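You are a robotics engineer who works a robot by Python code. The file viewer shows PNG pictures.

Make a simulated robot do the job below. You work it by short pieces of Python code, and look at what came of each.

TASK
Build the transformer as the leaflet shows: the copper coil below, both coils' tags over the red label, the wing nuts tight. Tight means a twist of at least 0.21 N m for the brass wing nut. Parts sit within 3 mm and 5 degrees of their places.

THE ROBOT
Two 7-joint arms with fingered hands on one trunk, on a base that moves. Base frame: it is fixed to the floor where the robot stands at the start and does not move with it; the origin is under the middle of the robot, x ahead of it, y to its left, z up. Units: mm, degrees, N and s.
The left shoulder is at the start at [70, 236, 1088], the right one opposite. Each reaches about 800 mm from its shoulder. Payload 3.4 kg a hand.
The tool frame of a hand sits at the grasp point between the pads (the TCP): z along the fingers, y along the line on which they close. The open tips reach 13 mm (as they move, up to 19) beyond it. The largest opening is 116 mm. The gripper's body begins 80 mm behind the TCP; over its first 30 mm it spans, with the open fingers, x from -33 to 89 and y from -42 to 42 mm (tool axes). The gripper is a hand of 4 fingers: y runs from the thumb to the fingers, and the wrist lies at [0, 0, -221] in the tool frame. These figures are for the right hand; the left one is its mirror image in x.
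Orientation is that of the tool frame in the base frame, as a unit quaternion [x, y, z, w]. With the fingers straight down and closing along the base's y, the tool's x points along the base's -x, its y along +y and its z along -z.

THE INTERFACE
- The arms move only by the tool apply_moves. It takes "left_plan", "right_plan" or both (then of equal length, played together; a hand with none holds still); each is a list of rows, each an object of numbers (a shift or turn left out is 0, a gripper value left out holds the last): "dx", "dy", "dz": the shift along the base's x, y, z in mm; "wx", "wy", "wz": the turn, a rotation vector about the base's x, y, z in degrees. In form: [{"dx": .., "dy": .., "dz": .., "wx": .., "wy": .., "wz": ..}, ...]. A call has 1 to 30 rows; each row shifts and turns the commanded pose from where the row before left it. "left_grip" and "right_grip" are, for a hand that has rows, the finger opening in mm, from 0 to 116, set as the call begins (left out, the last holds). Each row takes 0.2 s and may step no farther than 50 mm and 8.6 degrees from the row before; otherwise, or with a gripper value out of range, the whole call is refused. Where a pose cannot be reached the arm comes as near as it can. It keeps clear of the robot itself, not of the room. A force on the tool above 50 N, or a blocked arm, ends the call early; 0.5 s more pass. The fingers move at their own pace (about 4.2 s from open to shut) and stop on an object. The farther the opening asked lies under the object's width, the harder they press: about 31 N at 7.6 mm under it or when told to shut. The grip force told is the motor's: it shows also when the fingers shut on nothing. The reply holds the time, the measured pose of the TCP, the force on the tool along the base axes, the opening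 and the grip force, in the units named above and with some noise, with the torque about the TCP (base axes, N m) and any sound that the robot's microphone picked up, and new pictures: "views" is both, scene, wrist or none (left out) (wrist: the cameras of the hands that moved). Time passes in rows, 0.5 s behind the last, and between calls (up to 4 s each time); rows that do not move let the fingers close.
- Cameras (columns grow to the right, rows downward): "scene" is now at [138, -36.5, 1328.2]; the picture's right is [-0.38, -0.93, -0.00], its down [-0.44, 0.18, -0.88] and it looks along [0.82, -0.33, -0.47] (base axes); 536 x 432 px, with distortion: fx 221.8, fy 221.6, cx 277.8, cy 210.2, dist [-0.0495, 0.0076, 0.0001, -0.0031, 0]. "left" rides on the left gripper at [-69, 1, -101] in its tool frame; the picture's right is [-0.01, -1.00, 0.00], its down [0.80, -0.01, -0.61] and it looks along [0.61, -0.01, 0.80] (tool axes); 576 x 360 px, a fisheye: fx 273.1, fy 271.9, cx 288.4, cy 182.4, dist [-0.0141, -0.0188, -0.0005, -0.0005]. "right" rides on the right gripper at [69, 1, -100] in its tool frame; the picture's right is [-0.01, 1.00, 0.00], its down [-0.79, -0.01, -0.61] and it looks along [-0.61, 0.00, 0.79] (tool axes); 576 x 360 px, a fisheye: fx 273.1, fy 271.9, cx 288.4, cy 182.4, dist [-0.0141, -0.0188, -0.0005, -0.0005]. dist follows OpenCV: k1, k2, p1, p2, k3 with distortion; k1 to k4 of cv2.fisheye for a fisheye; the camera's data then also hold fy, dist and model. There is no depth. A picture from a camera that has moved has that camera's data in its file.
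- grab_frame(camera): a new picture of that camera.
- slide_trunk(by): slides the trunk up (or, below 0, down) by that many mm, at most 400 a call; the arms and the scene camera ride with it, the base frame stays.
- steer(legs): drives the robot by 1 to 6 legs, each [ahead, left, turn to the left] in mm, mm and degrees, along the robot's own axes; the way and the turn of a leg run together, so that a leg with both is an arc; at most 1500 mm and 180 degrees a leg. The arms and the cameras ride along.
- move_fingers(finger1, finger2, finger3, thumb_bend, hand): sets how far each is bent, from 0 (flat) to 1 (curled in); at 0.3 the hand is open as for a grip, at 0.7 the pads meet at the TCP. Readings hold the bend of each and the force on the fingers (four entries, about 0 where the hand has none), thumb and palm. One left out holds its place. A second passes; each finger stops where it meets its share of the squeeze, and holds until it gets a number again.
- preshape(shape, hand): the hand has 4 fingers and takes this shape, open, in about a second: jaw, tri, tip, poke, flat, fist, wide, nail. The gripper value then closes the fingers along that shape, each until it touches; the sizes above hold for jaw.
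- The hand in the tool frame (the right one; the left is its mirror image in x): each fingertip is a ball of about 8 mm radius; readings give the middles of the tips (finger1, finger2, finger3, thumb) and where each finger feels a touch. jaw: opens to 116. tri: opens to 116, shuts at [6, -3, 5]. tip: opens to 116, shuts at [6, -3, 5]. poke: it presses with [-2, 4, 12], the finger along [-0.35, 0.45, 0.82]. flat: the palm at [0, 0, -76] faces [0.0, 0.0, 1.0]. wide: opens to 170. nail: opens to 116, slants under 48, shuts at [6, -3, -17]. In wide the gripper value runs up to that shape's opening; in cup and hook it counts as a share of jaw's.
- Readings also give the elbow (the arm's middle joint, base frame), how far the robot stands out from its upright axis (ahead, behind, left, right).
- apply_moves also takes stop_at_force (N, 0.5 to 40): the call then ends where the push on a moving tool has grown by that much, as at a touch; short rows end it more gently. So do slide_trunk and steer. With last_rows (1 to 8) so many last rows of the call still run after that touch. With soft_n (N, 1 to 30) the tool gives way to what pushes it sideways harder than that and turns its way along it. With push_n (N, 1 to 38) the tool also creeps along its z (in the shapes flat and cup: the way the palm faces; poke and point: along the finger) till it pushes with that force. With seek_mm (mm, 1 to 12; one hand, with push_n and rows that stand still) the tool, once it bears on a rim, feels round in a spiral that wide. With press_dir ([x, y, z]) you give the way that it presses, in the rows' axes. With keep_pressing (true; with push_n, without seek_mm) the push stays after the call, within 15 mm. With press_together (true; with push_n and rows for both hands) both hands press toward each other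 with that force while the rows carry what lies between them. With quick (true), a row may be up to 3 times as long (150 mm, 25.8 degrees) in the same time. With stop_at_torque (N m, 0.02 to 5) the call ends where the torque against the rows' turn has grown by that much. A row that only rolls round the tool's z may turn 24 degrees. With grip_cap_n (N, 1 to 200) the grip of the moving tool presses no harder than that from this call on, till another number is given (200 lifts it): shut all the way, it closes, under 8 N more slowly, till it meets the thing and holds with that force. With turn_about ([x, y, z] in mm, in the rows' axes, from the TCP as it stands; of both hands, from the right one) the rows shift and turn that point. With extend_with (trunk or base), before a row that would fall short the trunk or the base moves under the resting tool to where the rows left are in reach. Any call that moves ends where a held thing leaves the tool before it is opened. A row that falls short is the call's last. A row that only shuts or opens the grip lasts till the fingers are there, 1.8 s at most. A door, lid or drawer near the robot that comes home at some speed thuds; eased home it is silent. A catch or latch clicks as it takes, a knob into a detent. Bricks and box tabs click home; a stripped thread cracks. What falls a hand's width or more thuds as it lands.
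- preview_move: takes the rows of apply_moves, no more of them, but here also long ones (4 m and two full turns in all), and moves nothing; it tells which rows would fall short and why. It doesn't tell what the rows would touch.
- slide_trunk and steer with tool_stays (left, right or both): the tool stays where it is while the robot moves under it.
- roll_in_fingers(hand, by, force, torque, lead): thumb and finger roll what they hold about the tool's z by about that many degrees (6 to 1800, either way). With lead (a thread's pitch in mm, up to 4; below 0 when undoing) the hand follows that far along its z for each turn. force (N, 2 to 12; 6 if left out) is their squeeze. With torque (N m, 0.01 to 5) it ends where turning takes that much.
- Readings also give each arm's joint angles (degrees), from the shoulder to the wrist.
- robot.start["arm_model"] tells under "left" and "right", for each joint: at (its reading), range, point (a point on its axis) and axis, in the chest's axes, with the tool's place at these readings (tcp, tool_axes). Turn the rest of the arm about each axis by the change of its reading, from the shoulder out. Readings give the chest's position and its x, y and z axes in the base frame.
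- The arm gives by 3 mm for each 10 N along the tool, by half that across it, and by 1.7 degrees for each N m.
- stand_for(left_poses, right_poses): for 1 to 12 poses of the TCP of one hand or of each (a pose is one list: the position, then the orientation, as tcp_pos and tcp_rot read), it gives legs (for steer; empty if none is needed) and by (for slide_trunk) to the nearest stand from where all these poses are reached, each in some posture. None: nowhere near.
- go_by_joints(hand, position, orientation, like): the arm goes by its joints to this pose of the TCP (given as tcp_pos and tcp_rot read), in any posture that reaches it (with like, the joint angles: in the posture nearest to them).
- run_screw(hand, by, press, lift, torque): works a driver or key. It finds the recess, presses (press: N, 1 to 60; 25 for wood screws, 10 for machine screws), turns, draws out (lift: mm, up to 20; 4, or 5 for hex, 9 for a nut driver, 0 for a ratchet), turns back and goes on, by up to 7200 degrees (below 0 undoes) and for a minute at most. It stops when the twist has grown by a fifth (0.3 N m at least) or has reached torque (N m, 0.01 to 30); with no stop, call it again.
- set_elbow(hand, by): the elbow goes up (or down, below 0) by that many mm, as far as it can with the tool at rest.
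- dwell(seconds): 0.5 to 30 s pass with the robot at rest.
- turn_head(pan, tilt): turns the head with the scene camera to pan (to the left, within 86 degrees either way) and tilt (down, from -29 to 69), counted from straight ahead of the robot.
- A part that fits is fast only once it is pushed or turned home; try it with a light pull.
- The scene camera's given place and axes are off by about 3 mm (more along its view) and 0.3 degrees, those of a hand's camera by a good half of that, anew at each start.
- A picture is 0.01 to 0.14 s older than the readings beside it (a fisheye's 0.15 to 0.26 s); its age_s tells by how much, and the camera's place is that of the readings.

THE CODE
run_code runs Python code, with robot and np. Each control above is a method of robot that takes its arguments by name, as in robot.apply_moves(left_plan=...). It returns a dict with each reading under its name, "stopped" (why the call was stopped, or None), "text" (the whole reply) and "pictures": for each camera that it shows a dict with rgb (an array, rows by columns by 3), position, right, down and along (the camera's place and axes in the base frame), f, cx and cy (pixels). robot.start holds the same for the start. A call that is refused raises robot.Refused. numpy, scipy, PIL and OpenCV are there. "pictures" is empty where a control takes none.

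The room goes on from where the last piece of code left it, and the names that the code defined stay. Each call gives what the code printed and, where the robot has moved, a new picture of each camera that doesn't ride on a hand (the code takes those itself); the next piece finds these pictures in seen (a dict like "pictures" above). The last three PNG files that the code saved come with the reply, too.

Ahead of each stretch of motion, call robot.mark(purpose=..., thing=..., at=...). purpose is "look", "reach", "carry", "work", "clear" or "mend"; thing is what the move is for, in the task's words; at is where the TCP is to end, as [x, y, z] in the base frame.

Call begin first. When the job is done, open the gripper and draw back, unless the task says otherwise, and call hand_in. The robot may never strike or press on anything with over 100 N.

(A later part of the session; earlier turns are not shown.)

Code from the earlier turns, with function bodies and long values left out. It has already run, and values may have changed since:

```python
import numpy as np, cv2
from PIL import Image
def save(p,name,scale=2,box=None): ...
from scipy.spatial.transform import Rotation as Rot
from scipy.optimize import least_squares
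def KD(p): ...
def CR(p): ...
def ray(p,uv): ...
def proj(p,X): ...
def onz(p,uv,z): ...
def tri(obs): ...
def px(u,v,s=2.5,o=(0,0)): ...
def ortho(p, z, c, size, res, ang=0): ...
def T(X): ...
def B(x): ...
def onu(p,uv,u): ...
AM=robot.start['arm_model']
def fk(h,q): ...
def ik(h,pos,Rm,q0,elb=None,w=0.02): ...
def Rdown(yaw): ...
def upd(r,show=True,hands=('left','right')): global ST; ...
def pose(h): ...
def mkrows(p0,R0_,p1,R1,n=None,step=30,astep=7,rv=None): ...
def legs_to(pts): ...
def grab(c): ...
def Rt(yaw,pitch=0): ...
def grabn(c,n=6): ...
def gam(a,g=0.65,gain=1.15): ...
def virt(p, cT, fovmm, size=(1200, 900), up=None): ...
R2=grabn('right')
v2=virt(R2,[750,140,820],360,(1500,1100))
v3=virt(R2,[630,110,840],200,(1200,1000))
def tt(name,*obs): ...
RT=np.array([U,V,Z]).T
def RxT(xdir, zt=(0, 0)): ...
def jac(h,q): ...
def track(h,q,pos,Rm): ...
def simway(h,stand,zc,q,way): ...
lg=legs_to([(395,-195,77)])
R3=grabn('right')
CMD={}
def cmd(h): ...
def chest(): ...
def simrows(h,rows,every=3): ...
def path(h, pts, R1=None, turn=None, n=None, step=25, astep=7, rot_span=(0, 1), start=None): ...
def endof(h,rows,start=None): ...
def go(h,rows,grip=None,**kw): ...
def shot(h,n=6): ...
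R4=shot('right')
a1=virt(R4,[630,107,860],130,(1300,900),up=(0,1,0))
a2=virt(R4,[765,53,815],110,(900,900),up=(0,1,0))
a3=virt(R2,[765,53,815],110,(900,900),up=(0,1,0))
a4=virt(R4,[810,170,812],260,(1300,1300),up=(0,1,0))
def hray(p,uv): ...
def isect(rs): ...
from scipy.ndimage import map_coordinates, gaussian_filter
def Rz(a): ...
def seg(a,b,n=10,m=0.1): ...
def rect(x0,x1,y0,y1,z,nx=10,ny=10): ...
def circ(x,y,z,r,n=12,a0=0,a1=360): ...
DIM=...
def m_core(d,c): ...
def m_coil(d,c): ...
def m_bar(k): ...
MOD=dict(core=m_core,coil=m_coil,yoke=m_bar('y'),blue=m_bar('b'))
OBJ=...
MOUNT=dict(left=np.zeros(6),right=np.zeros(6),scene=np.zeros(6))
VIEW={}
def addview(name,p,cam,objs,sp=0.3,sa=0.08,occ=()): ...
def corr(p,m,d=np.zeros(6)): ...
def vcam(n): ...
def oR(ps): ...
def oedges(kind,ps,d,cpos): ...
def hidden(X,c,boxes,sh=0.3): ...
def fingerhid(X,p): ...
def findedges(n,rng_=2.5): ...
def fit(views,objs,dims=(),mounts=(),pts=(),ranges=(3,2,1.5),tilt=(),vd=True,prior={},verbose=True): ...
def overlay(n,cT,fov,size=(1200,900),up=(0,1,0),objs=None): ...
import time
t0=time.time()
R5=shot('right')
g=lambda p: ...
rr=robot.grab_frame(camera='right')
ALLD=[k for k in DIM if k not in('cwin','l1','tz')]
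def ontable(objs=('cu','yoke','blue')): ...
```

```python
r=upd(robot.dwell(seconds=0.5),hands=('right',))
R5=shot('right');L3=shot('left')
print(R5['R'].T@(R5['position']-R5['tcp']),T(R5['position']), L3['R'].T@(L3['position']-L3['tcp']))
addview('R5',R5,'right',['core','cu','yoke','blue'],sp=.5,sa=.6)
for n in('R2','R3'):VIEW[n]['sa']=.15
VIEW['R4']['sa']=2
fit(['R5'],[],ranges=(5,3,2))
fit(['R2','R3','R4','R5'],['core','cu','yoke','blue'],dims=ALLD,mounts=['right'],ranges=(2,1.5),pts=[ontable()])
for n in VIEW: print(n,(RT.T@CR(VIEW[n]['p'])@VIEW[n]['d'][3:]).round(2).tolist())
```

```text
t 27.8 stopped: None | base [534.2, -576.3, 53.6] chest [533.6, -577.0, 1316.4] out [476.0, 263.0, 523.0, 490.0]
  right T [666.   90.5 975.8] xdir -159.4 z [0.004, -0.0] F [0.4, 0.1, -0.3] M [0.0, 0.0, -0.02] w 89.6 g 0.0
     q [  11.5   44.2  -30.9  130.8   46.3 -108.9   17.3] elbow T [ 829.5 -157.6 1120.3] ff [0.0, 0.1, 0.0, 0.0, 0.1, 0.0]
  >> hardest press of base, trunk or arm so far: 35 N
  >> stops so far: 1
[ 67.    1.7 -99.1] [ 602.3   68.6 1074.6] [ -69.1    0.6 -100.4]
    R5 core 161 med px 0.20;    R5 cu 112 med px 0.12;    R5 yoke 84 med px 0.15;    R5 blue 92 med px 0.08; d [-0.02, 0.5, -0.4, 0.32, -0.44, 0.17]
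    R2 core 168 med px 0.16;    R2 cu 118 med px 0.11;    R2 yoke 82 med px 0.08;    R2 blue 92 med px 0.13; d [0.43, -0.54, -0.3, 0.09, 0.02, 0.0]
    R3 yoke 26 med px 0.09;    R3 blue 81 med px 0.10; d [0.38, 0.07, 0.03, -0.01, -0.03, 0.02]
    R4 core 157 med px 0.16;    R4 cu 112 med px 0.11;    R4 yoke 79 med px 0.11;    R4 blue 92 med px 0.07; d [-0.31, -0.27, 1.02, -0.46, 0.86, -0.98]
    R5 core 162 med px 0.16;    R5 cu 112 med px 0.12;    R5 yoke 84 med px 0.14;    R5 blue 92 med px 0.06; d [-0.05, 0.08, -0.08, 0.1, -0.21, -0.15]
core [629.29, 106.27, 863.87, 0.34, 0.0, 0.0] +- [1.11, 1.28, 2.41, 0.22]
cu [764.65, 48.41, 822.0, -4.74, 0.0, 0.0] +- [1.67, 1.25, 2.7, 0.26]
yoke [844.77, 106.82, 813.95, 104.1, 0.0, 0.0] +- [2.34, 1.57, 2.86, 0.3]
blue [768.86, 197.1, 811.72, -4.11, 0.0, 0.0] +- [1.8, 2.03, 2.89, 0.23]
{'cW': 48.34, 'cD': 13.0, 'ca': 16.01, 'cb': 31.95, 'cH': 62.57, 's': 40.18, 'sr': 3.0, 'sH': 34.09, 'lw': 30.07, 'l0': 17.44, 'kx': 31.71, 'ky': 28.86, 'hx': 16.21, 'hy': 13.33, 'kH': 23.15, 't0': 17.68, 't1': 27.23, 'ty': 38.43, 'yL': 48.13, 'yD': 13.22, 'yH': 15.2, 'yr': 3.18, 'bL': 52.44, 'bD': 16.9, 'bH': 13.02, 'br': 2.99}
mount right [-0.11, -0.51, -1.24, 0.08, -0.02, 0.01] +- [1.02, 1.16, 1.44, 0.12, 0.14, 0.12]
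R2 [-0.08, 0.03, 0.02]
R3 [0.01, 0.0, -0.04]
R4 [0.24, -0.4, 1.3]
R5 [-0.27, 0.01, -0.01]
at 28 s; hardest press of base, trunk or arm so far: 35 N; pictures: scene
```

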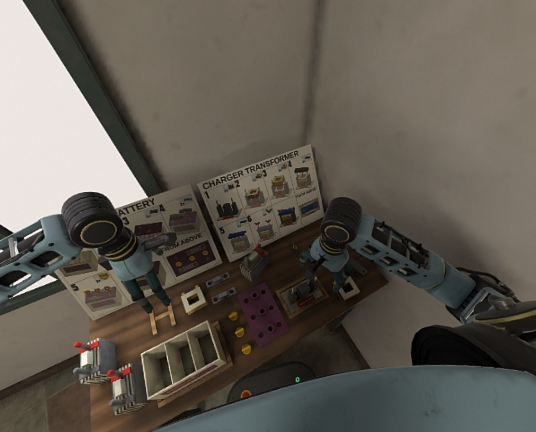

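```python
del VIEW['R4']
CAMT=dict(right=(np.array([68.7,1,-100.3]),R0_R:=None),left=None)
def camrot(h,ps): 
    M=np.mean([p['R'].T@CR(p) for p in ps],0);u,s,vt=np.linalg.svd(M);return u@vt
CAMT=dict(right=(np.array([69,1,-100.]),camrot('right',[R4,R5])),left=(np.array([-69,1,-101.]),camrot('left',[L3])))
def toolof(p,h):
    R=CR(p)@CAMT[h][1].T;return p['position']-R@CAMT[h][0],R
def tipov(p,h,tips,m=None):
    o,R=toolof(p,h);pc=corr(p,MOUNT[h] if m is None else m);ims=[]
    for t in tips:
        X=o+R@np.array(t,float);q=virt(pc,T(X),34,(450,450),up=RT.T@R[:,0]);im=q['rgb'].copy()
        cv2.circle(im,(225,225),int(round(8*450/34)),(0,255,0),1);cv2.circle(im,(225,225),2,(0,255,0),-1);ims.append(im)
    return np.hstack(ims)
op=[[19,66,5],[-19,66,5],[-19,-66,5],[19,-66,5]]
Image.fromarray(np.vstack([tipov(R3,'right',op,np.zeros(6)),tipov(R5,'right',[[19,52.8,5],[-19,52.8,5],[-19,-52.8,5],[19,-52.8,5]],np.zeros(6)),tipov(L3,'left',np.array(op)*[-1,1,1],np.zeros(6))])).save('a.png')
rows=path('right',[[755,55,960],[765,53,875]],RxT(175.3))
print(simrows('right',rows,2))
```

```text
sim 0 [685.  81. 973.] [   7.   48.  -27.  131.   48. -106.   18.] err 0 elbow [ 837. -175. 1129.]
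   sim 2 [724.  66. 954.] [ -2.  54. -19. 130.  49. -99.  20.] err 0 elbow [ 852. -209. 1149.]
   sim 4 [752.  55. 921.] [-10.  56. -14. 126.  48. -91.  21.] err 0 elbow [ 854. -231. 1157.]
   sim 6 [764.  52. 878.] [-13.  53. -16. 119.  44. -85.  24.] err 0 elbow [ 844. -239. 1146.]
854.9593344160497
at 28 s; hardest press of base, trunk or arm so far: 35 N; pictures: a.png
```

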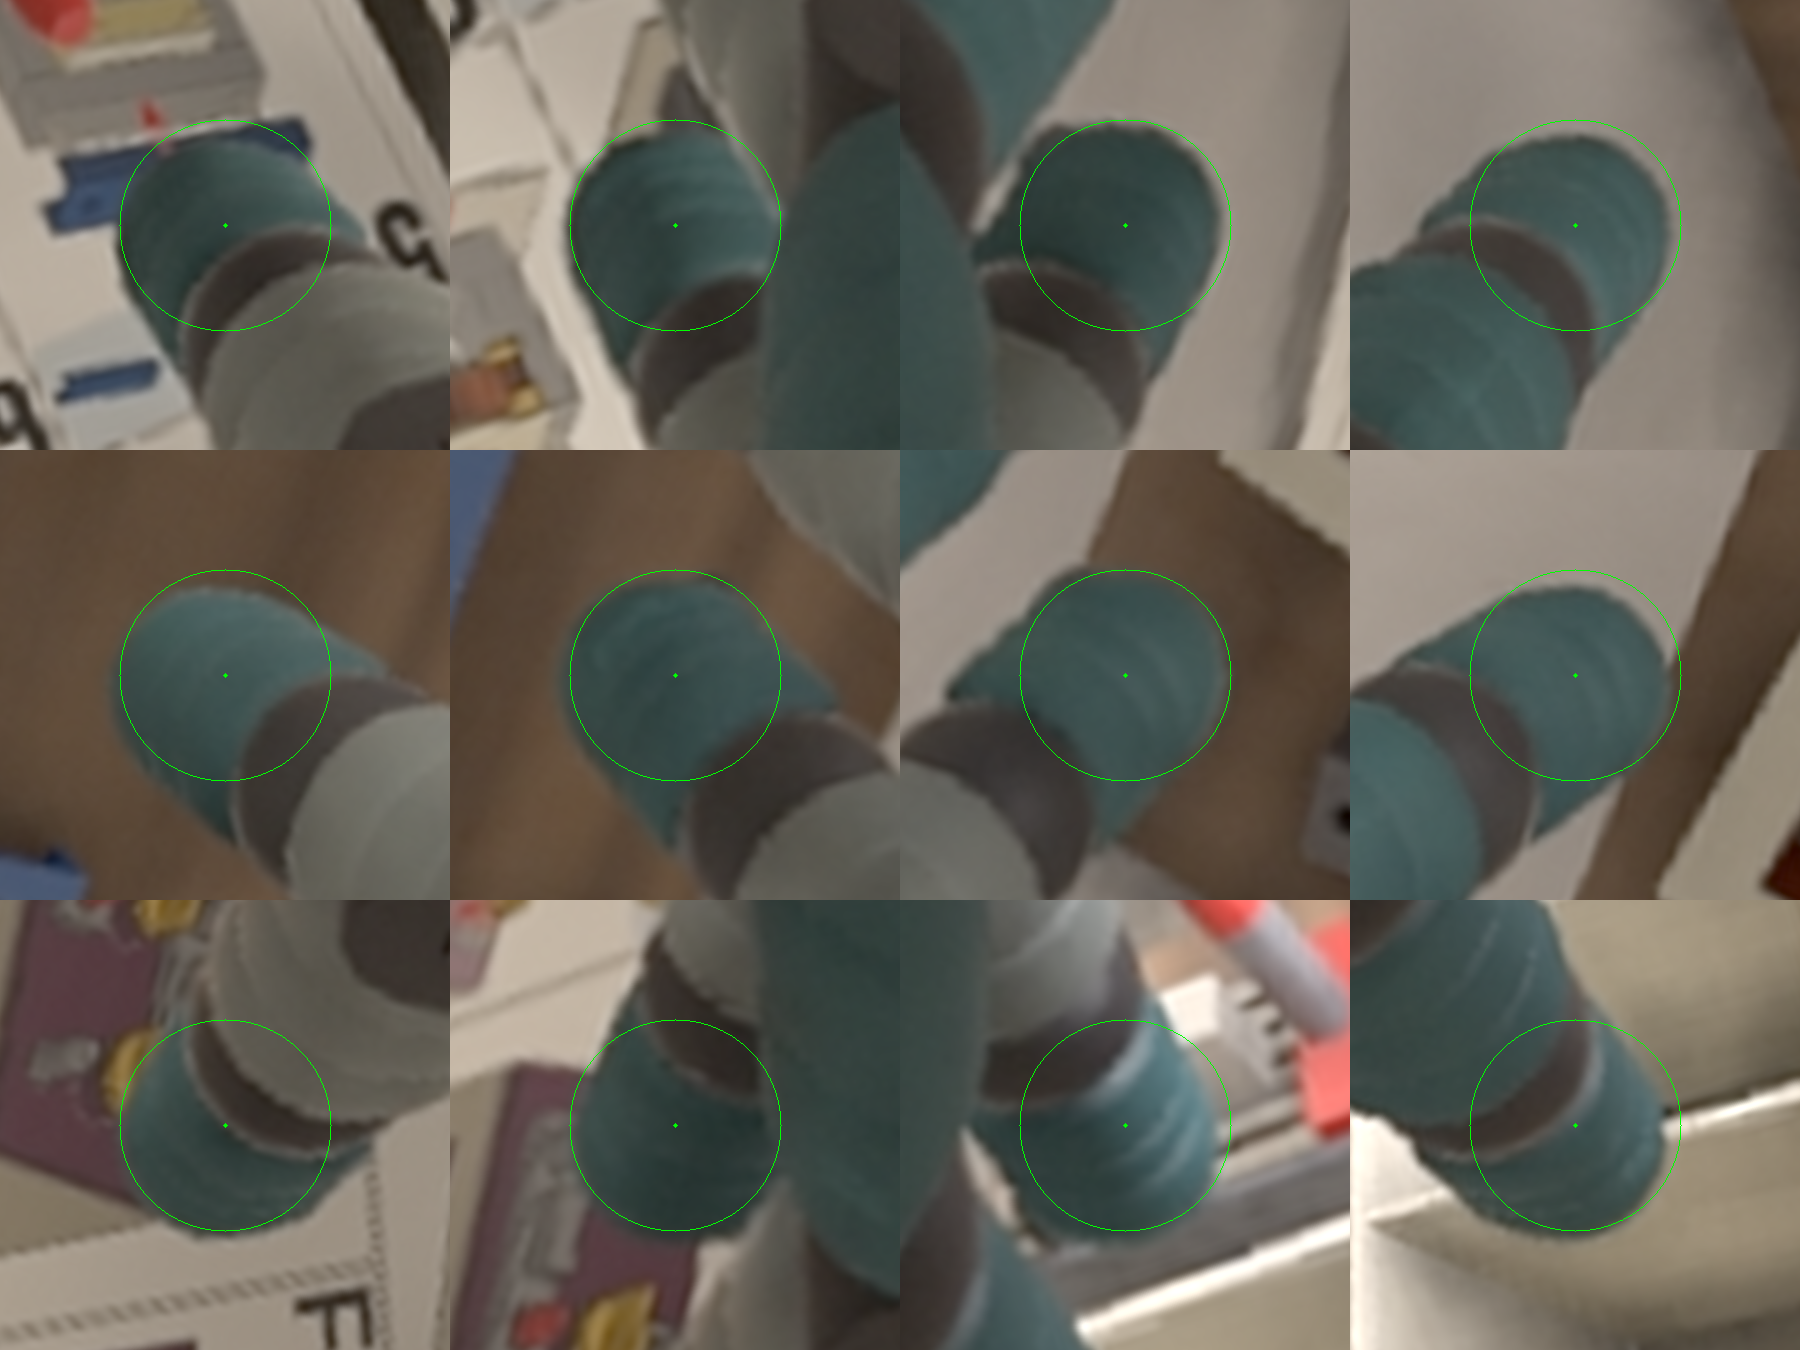

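```python
STILL=[dict(dx=0.),dict(dx=0.)]
rows=path('right',[[690,80,930]],RxT(-170))
mu=simrows('right',rows,0);print(mu);assert mu<835
r=go('right',rows)
r=upd(robot.set_elbow(hand='right',by=-55),hands=('right',))
rows=path('right',[[765,53,935],[765,53,905],[765,53,860]],RxT(175.3),step=20)
mu=simrows('right',rows,0);print(mu);assert mu<835
r=go('right',rows+STILL)
R6=shot('right');save(R6,'right.png',2.5)
print('cam tool',T(toolof(R6,'right')[0]))
```

```text
sim 2 [689.  79. 933.] [   3.   47.  -28.  127.   43. -100.   21.] err 0 elbow [ 832. -189. 1123.]
831.6612036076608
t 28.9 stopped: None | base [534.2, -576.3, 53.6] chest [533.7, -577.1, 1315.8] out [476.0, 263.0, 523.0, 512.0]
  right T [691.6  81.1 930.1] xdir -169.7 z [0.004, -0.005] F [-1.1, 0.3, 0.3] M [-0.01, -0.01, 0.04] w 89.6 g 0.1
     q [  5.8  49.9 -31.3 126.7  45.  -98.1  23.8] elbow T [ 843.3 -182.9 1128.1] ff [0.0, 0.1, 0.1, 0.0, 0.1, 0.1]
  >> right joints allow a turn about the tool's z of: [180.0, -210.0]
  >> hardest press of base, trunk or arm so far: 35 N
  >> stops so far: 1
     tips [[18.6, 53.2, 4.7], [-18.4, 51.2, 5.0], [-19.2, -52.6, 4.8], [19.7, -53.2, 5.1]] cmd [690.  80. 930.]
t 29.9 stopped: None | base [534.2, -576.3, 53.6] chest [533.1, -577.0, 1315.9] out [476.0, 263.0, 523.0, 442.0]
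  right T [690.6  81.6 930.5] xdir -169.7 z [0.002, -0.006] F [0.1, -0.3, 0.2] M [-0.01, 0.02, -0.01] w 89.6 g 0.0
     q [  -4.9   31.3  -16.   126.7   30.2 -109.4    8.6] elbow T [ 771.3 -202.3 1076.1] ff [0.0, 0.1, 0.0, 0.1, 0.0, 0.0]
  >> hardest press of base, trunk or arm so far: 35 N
  >> stops so far: 1
   sim 6 [763.  52. 862.] [-17.  33.  -4. 117.  30. -94.   8.] err 0 elbow [ 770. -252. 1087.]
783.2317941354676
t 31.9 stopped: None | base [534.2, -576.3, 53.6] chest [533.7, -577.4, 1315.8] out [476.0, 263.0, 523.0, 483.0]
  right T [766.2  54.1 859.4] xdir 175.8 z [-0.004, -0.003] F [0.4, 0.5, -0.1] M [-0.01, -0.02, 0.01] w 89.6 g 0.1
     q [-16.3  39.9  -7.8 116.4  35.1 -90.2  13.5] elbow T [ 799.5 -249.3 1103.1] ff [0.1, 0.1, 0.0, 0.1, 0.1, 0.0]
  >> right joints allow a turn about the tool's z of: [160.0, -210.0]
  >> hardest press of base, trunk or arm so far: 35 N
  >> stops so far: 1
     tips [[18.6, 53.2, 4.7], [-18.4, 51.2, 5.0], [-19.2, -52.6, 4.8], [19.7, -53.2, 5.1]] cmd [765.  53. 860.]
cam tool [766.3  54.6 859.7]
at 32 s; hardest press of base, trunk or arm so far: 35 N; pictures: scene, right.png
```

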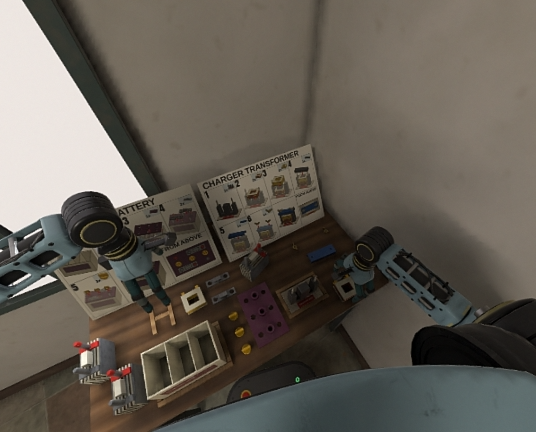

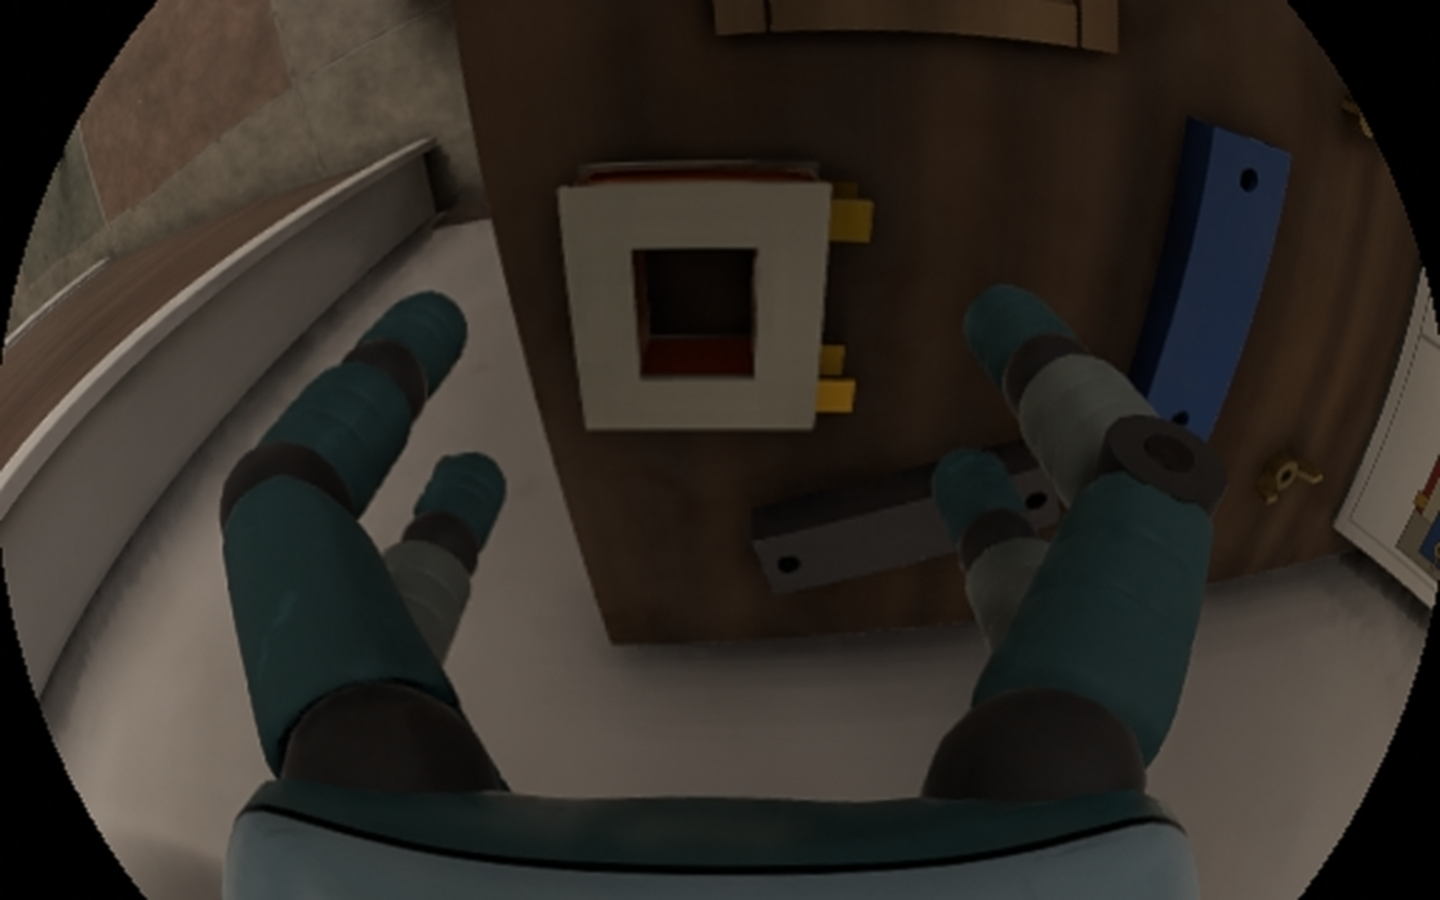

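```python
VIEW['R5']['sa']=.12
addview('R6',R6,'right',['cu','yoke','blue'],sp=.4,sa=.12)
fit(['R2','R3','R5','R6'],['core','cu','yoke','blue'],dims=ALLD,mounts=['right'],ranges=(4,2.5,1.5),pts=[ontable()])
Image.fromarray(overlay('R6',[765,60,815],130,(1100,1100))).save('a.png')
MV=[('right',[17.6,29.7,-22.9,133.9,27.9,-114.4,-49.7],[11.4,44.1,-30.9,130.8,46.3,-108.9,17.4],9),
('right',[11.4,44.1,-30.9,130.8,46.3,-108.9,17.4],[5.8,49.9,-31.3,126.7,45,-98.1,23.8],3),
('right',[-4.9,31.3,-16,126.7,30.2,-109.4,8.6],[-16.3,39.9,-7.8,116.4,35.1,-90.2,13.5],7),
('left',[79.7,8,-72.2,58.6,72.6,-98.4,137.8],[65.7,58.6,-73.5,122.3,76.9,-92.8,71.2],12)]
for h,qa,qb,n in MV:
    pa,Ra,_=fk(h,qa);pb,Rb,_=fk(h,qb);w=Rot.from_matrix(Rb@Ra.T).as_rotvec();q=np.array(qa,float)
    for i in range(1,n+1): q,e=track(h,q,pa+(pb-pa)*i/n,Rot.from_rotvec(w*i/n).as_matrix()@Ra)
    qm=(np.array(qa)+qb)/2;J=jac(h,qm)[2];nv=np.linalg.svd(J)[2][-1];nv*=np.sign(nv[1]);lo,hi=np.array(AM[h]['range']).T
    print(h,n,'drift',round((qb-q)@nv,1),'to start',round((AM[h]['at']-qm)@nv,1),'to mid',round(((lo+hi)/2-qm)@nv,1),'to mid norm',round((((lo+hi)/2-qm)/(hi-lo)**2*6e4)@nv,1),nv.round(2).tolist())
```

```text
R2 core 167 med px 0.14;    R2 cu 118 med px 0.13;    R2 yoke 82 med px 0.10;    R2 blue 92 med px 0.11; d [0.32, 0.08, -1.44, 0.0, 0.03, 0.1]
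    R3 yoke 26 med px 0.06;    R3 blue 84 med px 0.10; d [0.52, 0.75, -0.56, -0.05, -0.04, 0.07]
    R5 core 162 med px 0.17;    R5 cu 112 med px 0.11;    R5 yoke 84 med px 0.14;    R5 blue 92 med px 0.09; d [-0.96, -0.15, -0.34, 0.15, -0.04, 0.08]
    R6 cu 112 med px 0.22;    R6 yoke 48 med px 0.15;    R6 blue 64 med px 0.11; d [0.56, 0.04, 0.36, -0.12, -0.04, -0.19]
core [628.15, 108.41, 862.76, 0.17, 0.0, 0.0] +- [0.86, 1.01, 1.77, 0.2]
cu [763.3, 50.29, 820.87, -4.82, 0.0, 0.0] +- [0.97, 0.93, 1.78, 0.2]
yoke [843.75, 108.63, 812.99, 103.84, 0.0, 0.0] +- [1.31, 1.14, 1.86, 0.27]
blue [768.09, 199.15, 810.98, -4.24, 0.0, 0.0] +- [1.09, 1.32, 1.83, 0.21]
{'cW': 48.47, 'cD': 13.06, 'ca': 16.06, 'cb': 32.01, 'cH': 62.32, 's': 40.23, 'sr': 2.98, 'sH': 34.26, 'lw': 30.05, 'l0': 17.28, 'kx': 31.57, 'ky': 28.8, 'hx': 16.32, 'hy': 13.43, 'kH': 22.99, 't0': 17.75, 't1': 27.51, 'ty': 38.52, 'yL': 48.23, 'yD': 13.15, 'yH': 15.27, 'yr': 3.28, 'bL': 52.41, 'bD': 16.93, 'bH': 13.27, 'br': 3.18}
mount right [1.66, -0.49, -0.56, 0.0, -0.13, -0.0] +- [0.89, 1.12, 1.31, 0.1, 0.12, 0.12]
right 9 drift 17.3 to start 35.9 to mid 39.6 to mid norm 65.8 [0.32, 0.5, -0.38, -0.0, 0.45, 0.31, 0.44]
right 3 drift 6.4 to start -3.8 to mid 20.9 to mid norm 50.3 [0.4, 0.46, -0.49, -0.0, 0.37, 0.35, 0.35]
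right 7 drift 10.6 to start 42.0 to mid 30.4 to mid norm 62.0 [0.15, 0.58, -0.36, -0.0, 0.44, 0.3, 0.47]
left 12 drift -1.7 to start 3.3 to mid -60.8 to mid norm -19.1 [0.48, 0.12, -0.65, -0.0, 0.43, 0.37, 0.1]
at 32 s; hardest press of base, trunk or arm so far: 35 N; pictures: a.png
```

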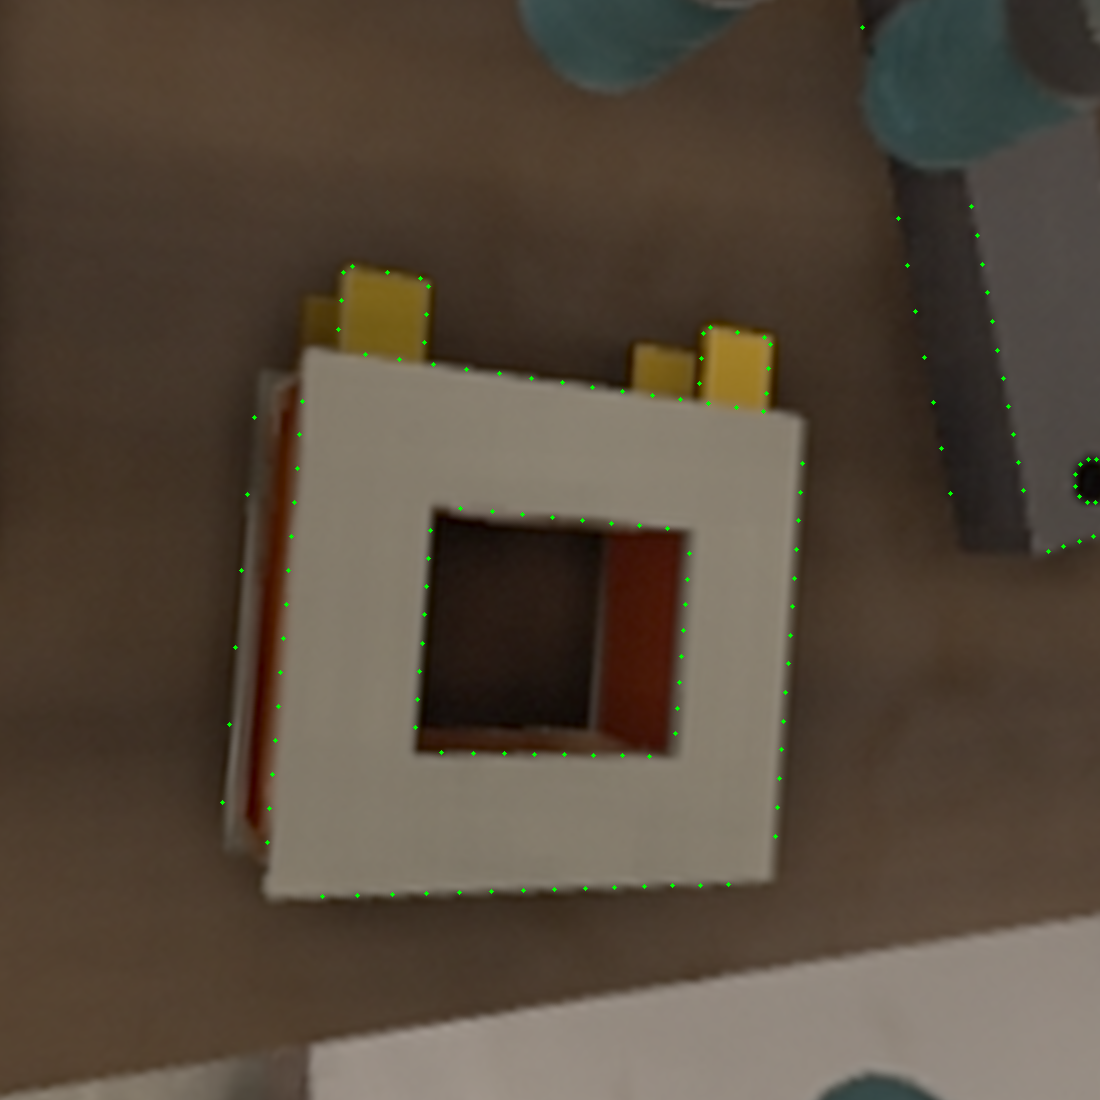

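```python
def tipprior():
    m=MOUNT['right'];l=MOUNT['left']
    return [(m[0]+2.1*m[4]-0.6)/0.25,(m[1]-2.1*m[3]+0.8)/0.6,(l[0]+2.1*l[4]+0.8)/0.25,(l[1]-2.1*l[3]-0.8)/0.6]
fit(['R2','R3','R5','R6'],['core','cu','yoke','blue'],dims=ALLD,mounts=['right'],ranges=(1.5,),pts=[ontable(),tipprior])
def vtool(n):
    v=VIEW[n];return toolof(corr(v['p'],np.zeros(6),v['d']),v['cam'])
def aim(h,n,pT,R=None):
    # commanded pose that brings the tool, as seen in view n, to pT / R
    o,Rv=vtool(n);pc,Rc=cmd(h)
    return T(pc+B(pT)-o),(None if R is None else R@Rv.T@Rc)
ps=OBJ['cu'][1];g=ps[:3]+Rz(ps[3])@[0,5.5,-2.5]
pT,R=aim('right','R6',g,RxT(180+ps[3]));print(g,pT)
r=go('right',path('right',[[pT[0],pT[1],845],pT],R,n=4),grip=84,stop_at_force=8)
assert r['stopped'] is None
r=go('right',STILL+STILL[:1],grip=45,grip_cap_n=22)
R7=shot('right');save(R7,'right.png',2.5)
```

```text
R2 core 167 med px 0.14;    R2 cu 118 med px 0.14;    R2 yoke 82 med px 0.10;    R2 blue 92 med px 0.11; d [-0.14, -0.05, -1.5, 0.0, 0.03, 0.1]
    R3 yoke 26 med px 0.06;    R3 blue 83 med px 0.10; d [0.11, 0.47, -0.66, -0.03, -0.03, 0.09]
    R5 core 162 med px 0.17;    R5 cu 112 med px 0.11;    R5 yoke 84 med px 0.14;    R5 blue 92 med px 0.09; d [-0.96, -0.11, -0.4, 0.16, -0.03, 0.08]
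    R6 cu 112 med px 0.22;    R6 yoke 48 med px 0.15;    R6 blue 64 med px 0.11; d [0.61, 0.04, 0.41, -0.14, -0.04, -0.19]
core [628.19, 107.7, 862.94, 0.13, 0.0, 0.0] +- [0.75, 0.56, 1.34, 0.19]
cu [763.06, 49.63, 821.05, -4.85, 0.0, 0.0] +- [0.87, 0.48, 1.32, 0.19]
yoke [843.39, 107.82, 813.16, 103.82, 0.0, 0.0] +- [1.19, 0.62, 1.44, 0.26]
blue [767.93, 198.24, 811.12, -4.28, 0.0, 0.0] +- [1.0, 0.76, 1.39, 0.21]
{'cW': 48.38, 'cD': 13.03, 'ca': 16.03, 'cb': 31.95, 'cH': 62.24, 's': 40.15, 'sr': 2.97, 'sH': 34.22, 'lw': 29.99, 'l0': 17.25, 'kx': 31.5, 'ky': 28.74, 'hx': 16.29, 'hy': 13.41, 'kH': 22.98, 't0': 17.7, 't1': 27.46, 'ty': 38.44, 'yL': 48.15, 'yD': 13.12, 'yH': 15.25, 'yr': 3.27, 'bL': 52.31, 'bD': 16.9, 'bH': 13.24, 'br': 3.17}
mount right [0.97, -0.65, -0.5, 0.02, -0.15, 0.02] +- [0.33, 0.55, 1.14, 0.09, 0.12, 0.11]
[763.5  55.1 818.6] [761.4  53.5 818.3]
t 34.0 stopped: None | base [534.2, -576.3, 53.6] chest [533.5, -577.4, 1315.8] out [476.0, 263.0, 523.0, 471.0]
  right T [762.1  53.5 818.8] xdir 174.7 z [0.002, 0.0] F [0.0, 1.3, -0.5] M [-0.04, -0.02, -0.02] w 82.2 g 0.1
     q [-15.7  37.3 -11.4 109.9  31.4 -84.2  13.1] elbow T [ 789.  -247.8 1093.6] ff [0.1, 0.0, 0.0, 0.0, 0.1, 0.0]
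  >> right joints allow a turn about the tool's z of: [160.0, -210.0]
  >> hardest press of base, trunk or arm so far: 35 N
  >> stops so far: 1
     tips [[19.5, 50.5, 4.6], [-18.4, 50.8, 5.3], [-19.0, -49.2, 4.7], [19.6, -50.1, 3.7]] cmd [761.4  53.5 818.3]
t 35.3 stopped: None | base [534.2, -576.3, 53.6] chest [533.6, -577.4, 1315.8] out [476.0, 263.0, 523.0, 471.0]
  right T [762.1  53.3 818.4] xdir 174.8 z [0.0, 0.0] F [-0.9, 0.2, -0.2] M [-0.02, 0.0, 0.02] w 56.0 g 21.9
     q [-15.7  37.3 -11.5 109.8  31.3 -84.2  13.1] elbow T [ 789.  -247.8 1093.6] ff [26.6, 23.1, 19.5, 0.1, 21.0, 0.1]
  >> right_touch: [[18.2, 35.0, -0.9], [-20.8, 33.3, -2.8], [-19.1, -32.0, 4.5], [19.1, -31.8, 4.0]]
  >> right joints allow a turn about the tool's z of: [160.0, -210.0]
  >> hardest press of base, trunk or arm so far: 35 N
  >> stops so far: 1
     tips [[19.0, 37.1, 4.8], [-18.4, 35.2, 4.0], [-19.7, -36.8, 4.8], [18.7, -35.9, 4.8]] cmd [761.4  53.5 818.3]
at 35 s; hardest press of base, trunk or arm so far: 35 N; pictures: scene, right.png
```

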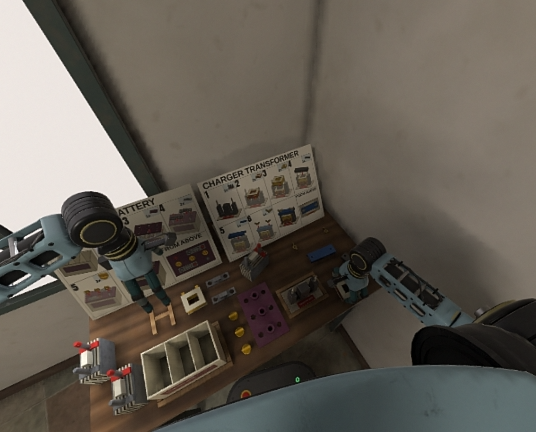

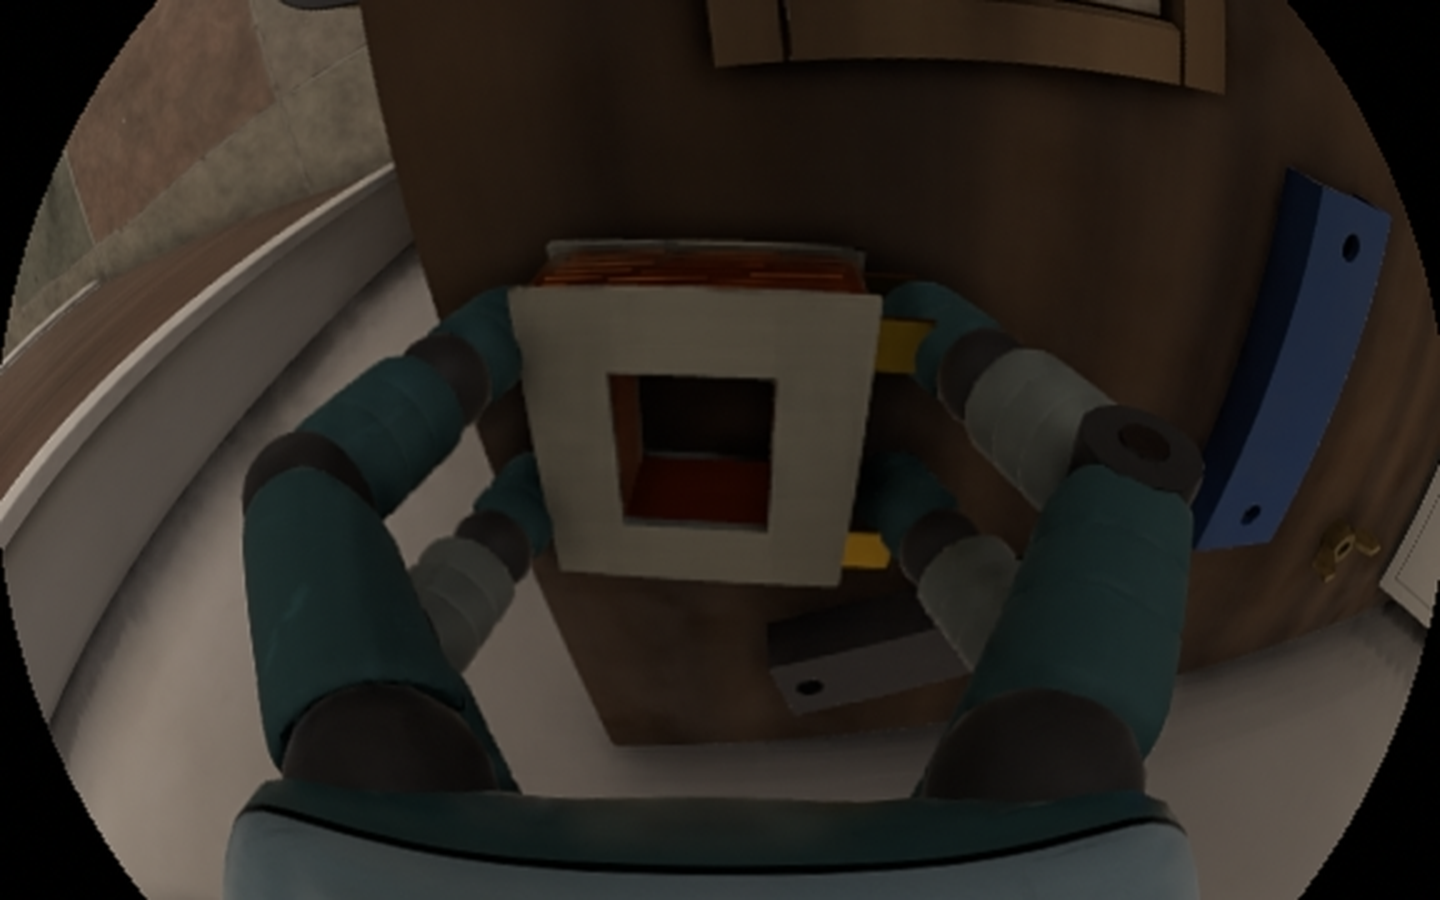

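```python
def inhand(n,o):
    p,R=vtool(n);ps=OBJ[o][1];return R.T@(B(ps[:3])-p),R.T@oR(ps)
def pnp(n,o,model_pts,uvs):
    p=vcam(n)
    s=least_squares(lambda x:(proj(p,np.array(model_pts)@oR(x).T+B(x[:3]))-uvs).ravel(),OBJ[o][1]);OBJ[o][1]=s.x;print('pnp',s.x,np.abs(s.fun).max())
OBJ['cuh']=['coil',OBJ['cu'][1].copy()]
addview('R7',R7,'right',['cuh','yoke','blue'],sp=.4,sa=.12)
kx,ky,kH=DIM['kx'],DIM['ky'],DIM['kH']
pnp('R7','cuh',[(-kx,-ky,0),(-kx,ky,0),(kx,ky,0),(kx,-ky,0),(-kx,-ky,-kH),(-kx,ky,-kH)],[px(508,286),px(882,295),px(839,586),px(560,570),px(547,241),px(866,251)])
fit(['R7'],['cuh'],tilt=['cuh'])
print(inhand('R7','cuh')[0])
Image.fromarray(overlay('R7',[765,55,815],130,(1100,1100))).save('a.png')
```

```text
pnp [763.9  49.  824.9  -6.2   3.6  -1.3] 1.5451371333526822
    R7 cuh 91 med px 0.31;    R7 yoke 39 med px 0.23;    R7 blue 83 med px 0.23; d [0.25, 0.0, -1.71, 0.2, -0.17, -0.04]
cuh [763.41, 48.53, 823.58, -6.13, 4.63, -0.98] +- [0.24, 0.19, 0.27, 0.23, 0.41, 0.24]
[-1.3 -4.2 -6.8]
at 35 s; hardest press of base, trunk or arm so far: 35 N; pictures: a.png
```

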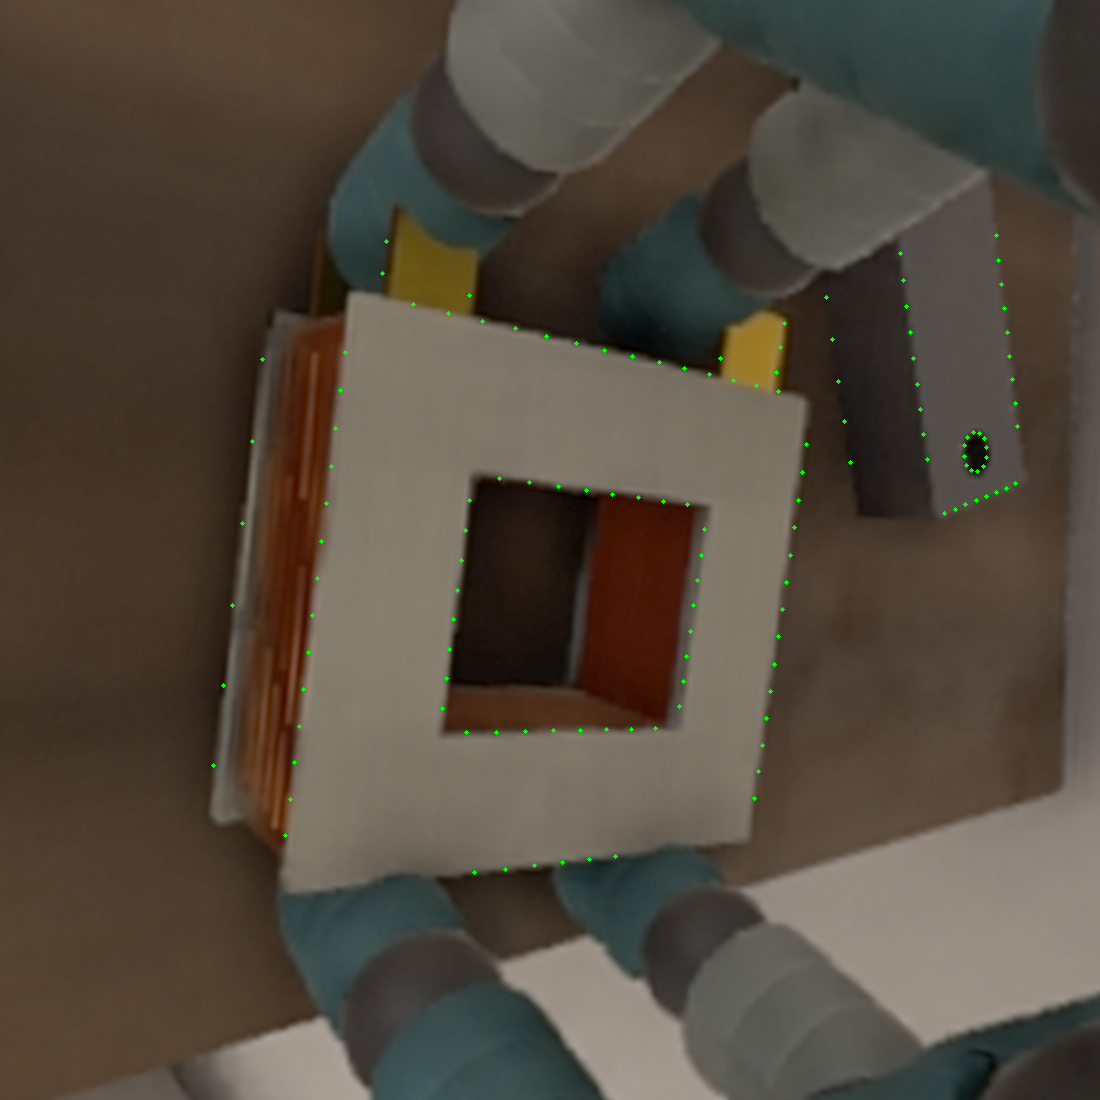

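```python
robot.mark(purpose="carry",thing="copper coil",at=B([628,103,835]).tolist())
rows=path('right',[[761,53,900],[755,58,935]],RxT(175+28),n=7,rot_span=(3/7,1))
mu=simrows('right',rows,0);assert mu<825
r=go('right',rows)
assert r['stopped'] is None and r['right_grasp_force']>15
lg=legs_to([(322,-150,71)]);print(lg)
r=upd(robot.steer(legs=lg));CMD.clear()
print(T(np.r_[r['robot x, y, heading'][:2],0]))
R8=shot('right');save(R8,'right.png',2.5)
```

```text
sim 6 [754.  56. 937.] [-12.  50.  -7. 128.  46. -98.  -4.] err 0 elbow [ 835. -237. 1135.]
Traceback (most recent call last):
  File "code29", line 4, in <module>
    mu=simrows('right',rows,0);assert mu<825
                                      ^^^^^^
AssertionError
at 35 s; hardest press of base, trunk or arm so far: 35 N; pictures: none, as the robot has not moved
```

```python
rows=path('right',[[761,53.5,875]],n=4)
mu=simrows('right',rows,0);assert mu<825
r=go('right',rows)
assert r['stopped'] is None and r['right_grasp_force']>15
lg=legs_to([(322,-150,71)]);print(lg)
r=upd(robot.steer(legs=lg,tool_stays='right'));CMD.clear()
print(T(np.r_[r['robot x, y, heading'][:2],0]))
R8=shot('right');save(R8,'right.png',2.5)
rows=path('right',[[755,55,960],[700,100,950],[632,103,925]],RxT(0),turn=185,n=25)
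print(simrows('right',rows,3))
```

```text
sim 3 [760.  51. 877.] [-17.  40.  -7. 120.  36. -93.  16.] err 0 elbow [ 799. -252. 1106.]
t 36.7 stopped: None | base [534.2, -576.3, 53.6] chest [533.9, -577.3, 1315.8] out [476.0, 263.0, 522.0, 485.0]
  right T [762.3  54.1 874.1] xdir 174.8 z [-0.0, 0.002] F [-0.5, 0.8, -2.1] M [0.0, -0.01, -0.03] w 56.0 g 21.7
     q [-16.6  40.3  -6.9 119.5  35.5 -92.6  15.7] elbow T [ 798.9 -249.6 1104.5] ff [26.8, 22.7, 19.6, 0.0, 20.9, 0.0]
  >> right_touch: [[18.8, 35.1, -0.8], [-20.0, 33.8, -2.7], [-19.8, -32.1, 4.4], [19.1, -31.7, 4.5]]
  >> right joints allow a turn about the tool's z of: [160.0, -210.0]
  >> hardest press of base, trunk or arm so far: 35 N
  >> stops so far: 1
     tips [[19.0, 37.1, 4.8], [-18.4, 35.2, 4.0], [-19.7, -36.8, 4.8], [18.7, -35.9, 4.8]] cmd [761.   53.5 875. ]
[[20.23842158400923, 79.71934244814345, -5.899999999999999]]
t 38.8 stopped: None | base [478.6, -512.6, 47.5] chest [485.6, -509.6, 1315.3] out [476.0, 263.0, 523.0, 502.0]
  left T [ 257.8  287.1 1040.9] xdir 170.7 z [-0.0, 0.004] F [-0.1, 0.3, -0.1] M [-0.01, -0.02, -0.01] w 115.9 g 0.1
     q [ 65.7  58.6 -73.4 122.3  77.  -92.8  71.2] elbow T [ -37.4  206.3 1258.5] ff [0.0, 0.0, 0.1, 0.1, 0.0, 0.0]
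  right T [761.4  51.7 874.4] xdir 174.6 z [0.005, 0.005] F [0.6, 0.5, -1.6] M [0.04, 0.01, 0.01] w 56.0 g 21.8
     q [-16.7  44.9  -2.6 114.3  41.3 -89.1   5. ] elbow T [ 739.3 -254.9 1122.6] ff [26.8, 22.8, 19.6, 0.0, 20.8, 0.0]
  >> right_touch: [[19.1, 34.5, -1.4], [-20.2, 34.4, -3.0], [-19.0, -31.6, 3.4], [18.6, -31.8, 4.1]]
  >> hardest press of base, trunk or arm so far: 35 N
  >> stops so far: 1
[ 316.7 -155.     0. ]
   sim 0 [760.  52. 883.] [-17.  47.  -3. 115.  43. -89.  -1.] err 0 elbow [ 746. -253. 1129.]
   sim 3 [756.  55. 904.] [-16.  54.  -5. 119.  48. -88. -18.] err 0 elbow [ 767. -251. 1150.]
   sim 6 [747.  61. 924.] [-13.  59.  -8. 121.  53. -88. -35.] err 0 elbow [ 783. -243. 1168.]
   sim 9 [732.  70. 937.] [ -7.  61. -13. 123.  55. -89. -53.] err 0 elbow [ 793. -230. 1177.]
   sim 12 [714.  80. 943.] [ -0.  61. -20. 124.  55. -90. -71.] err 0 elbow [ 797. -215. 1176.]
   sim 15 [694.  89. 943.] [  6.  60. -27. 125.  54. -92. -89.] err 0 elbow [ 796. -200. 1170.]
   sim 18 [673.  96. 939.] [  11.   58.  -34.  125.   53.  -92. -108.] err 0 elbow [ 794. -185. 1164.]
   sim 21 [652. 101. 933.] [  15.   56.  -40.  124.   51.  -93. -127.] err 0 elbow [ 791. -171. 1159.]
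   sim 24 [631. 103. 926.] [  19.   54.  -47.  124.   50.  -92. -145.] err 0 elbow [ 788. -159. 1154.]
796.7047807250045
at 39 s; hardest press of base, trunk or arm so far: 35 N; pictures: scene, right.png
```

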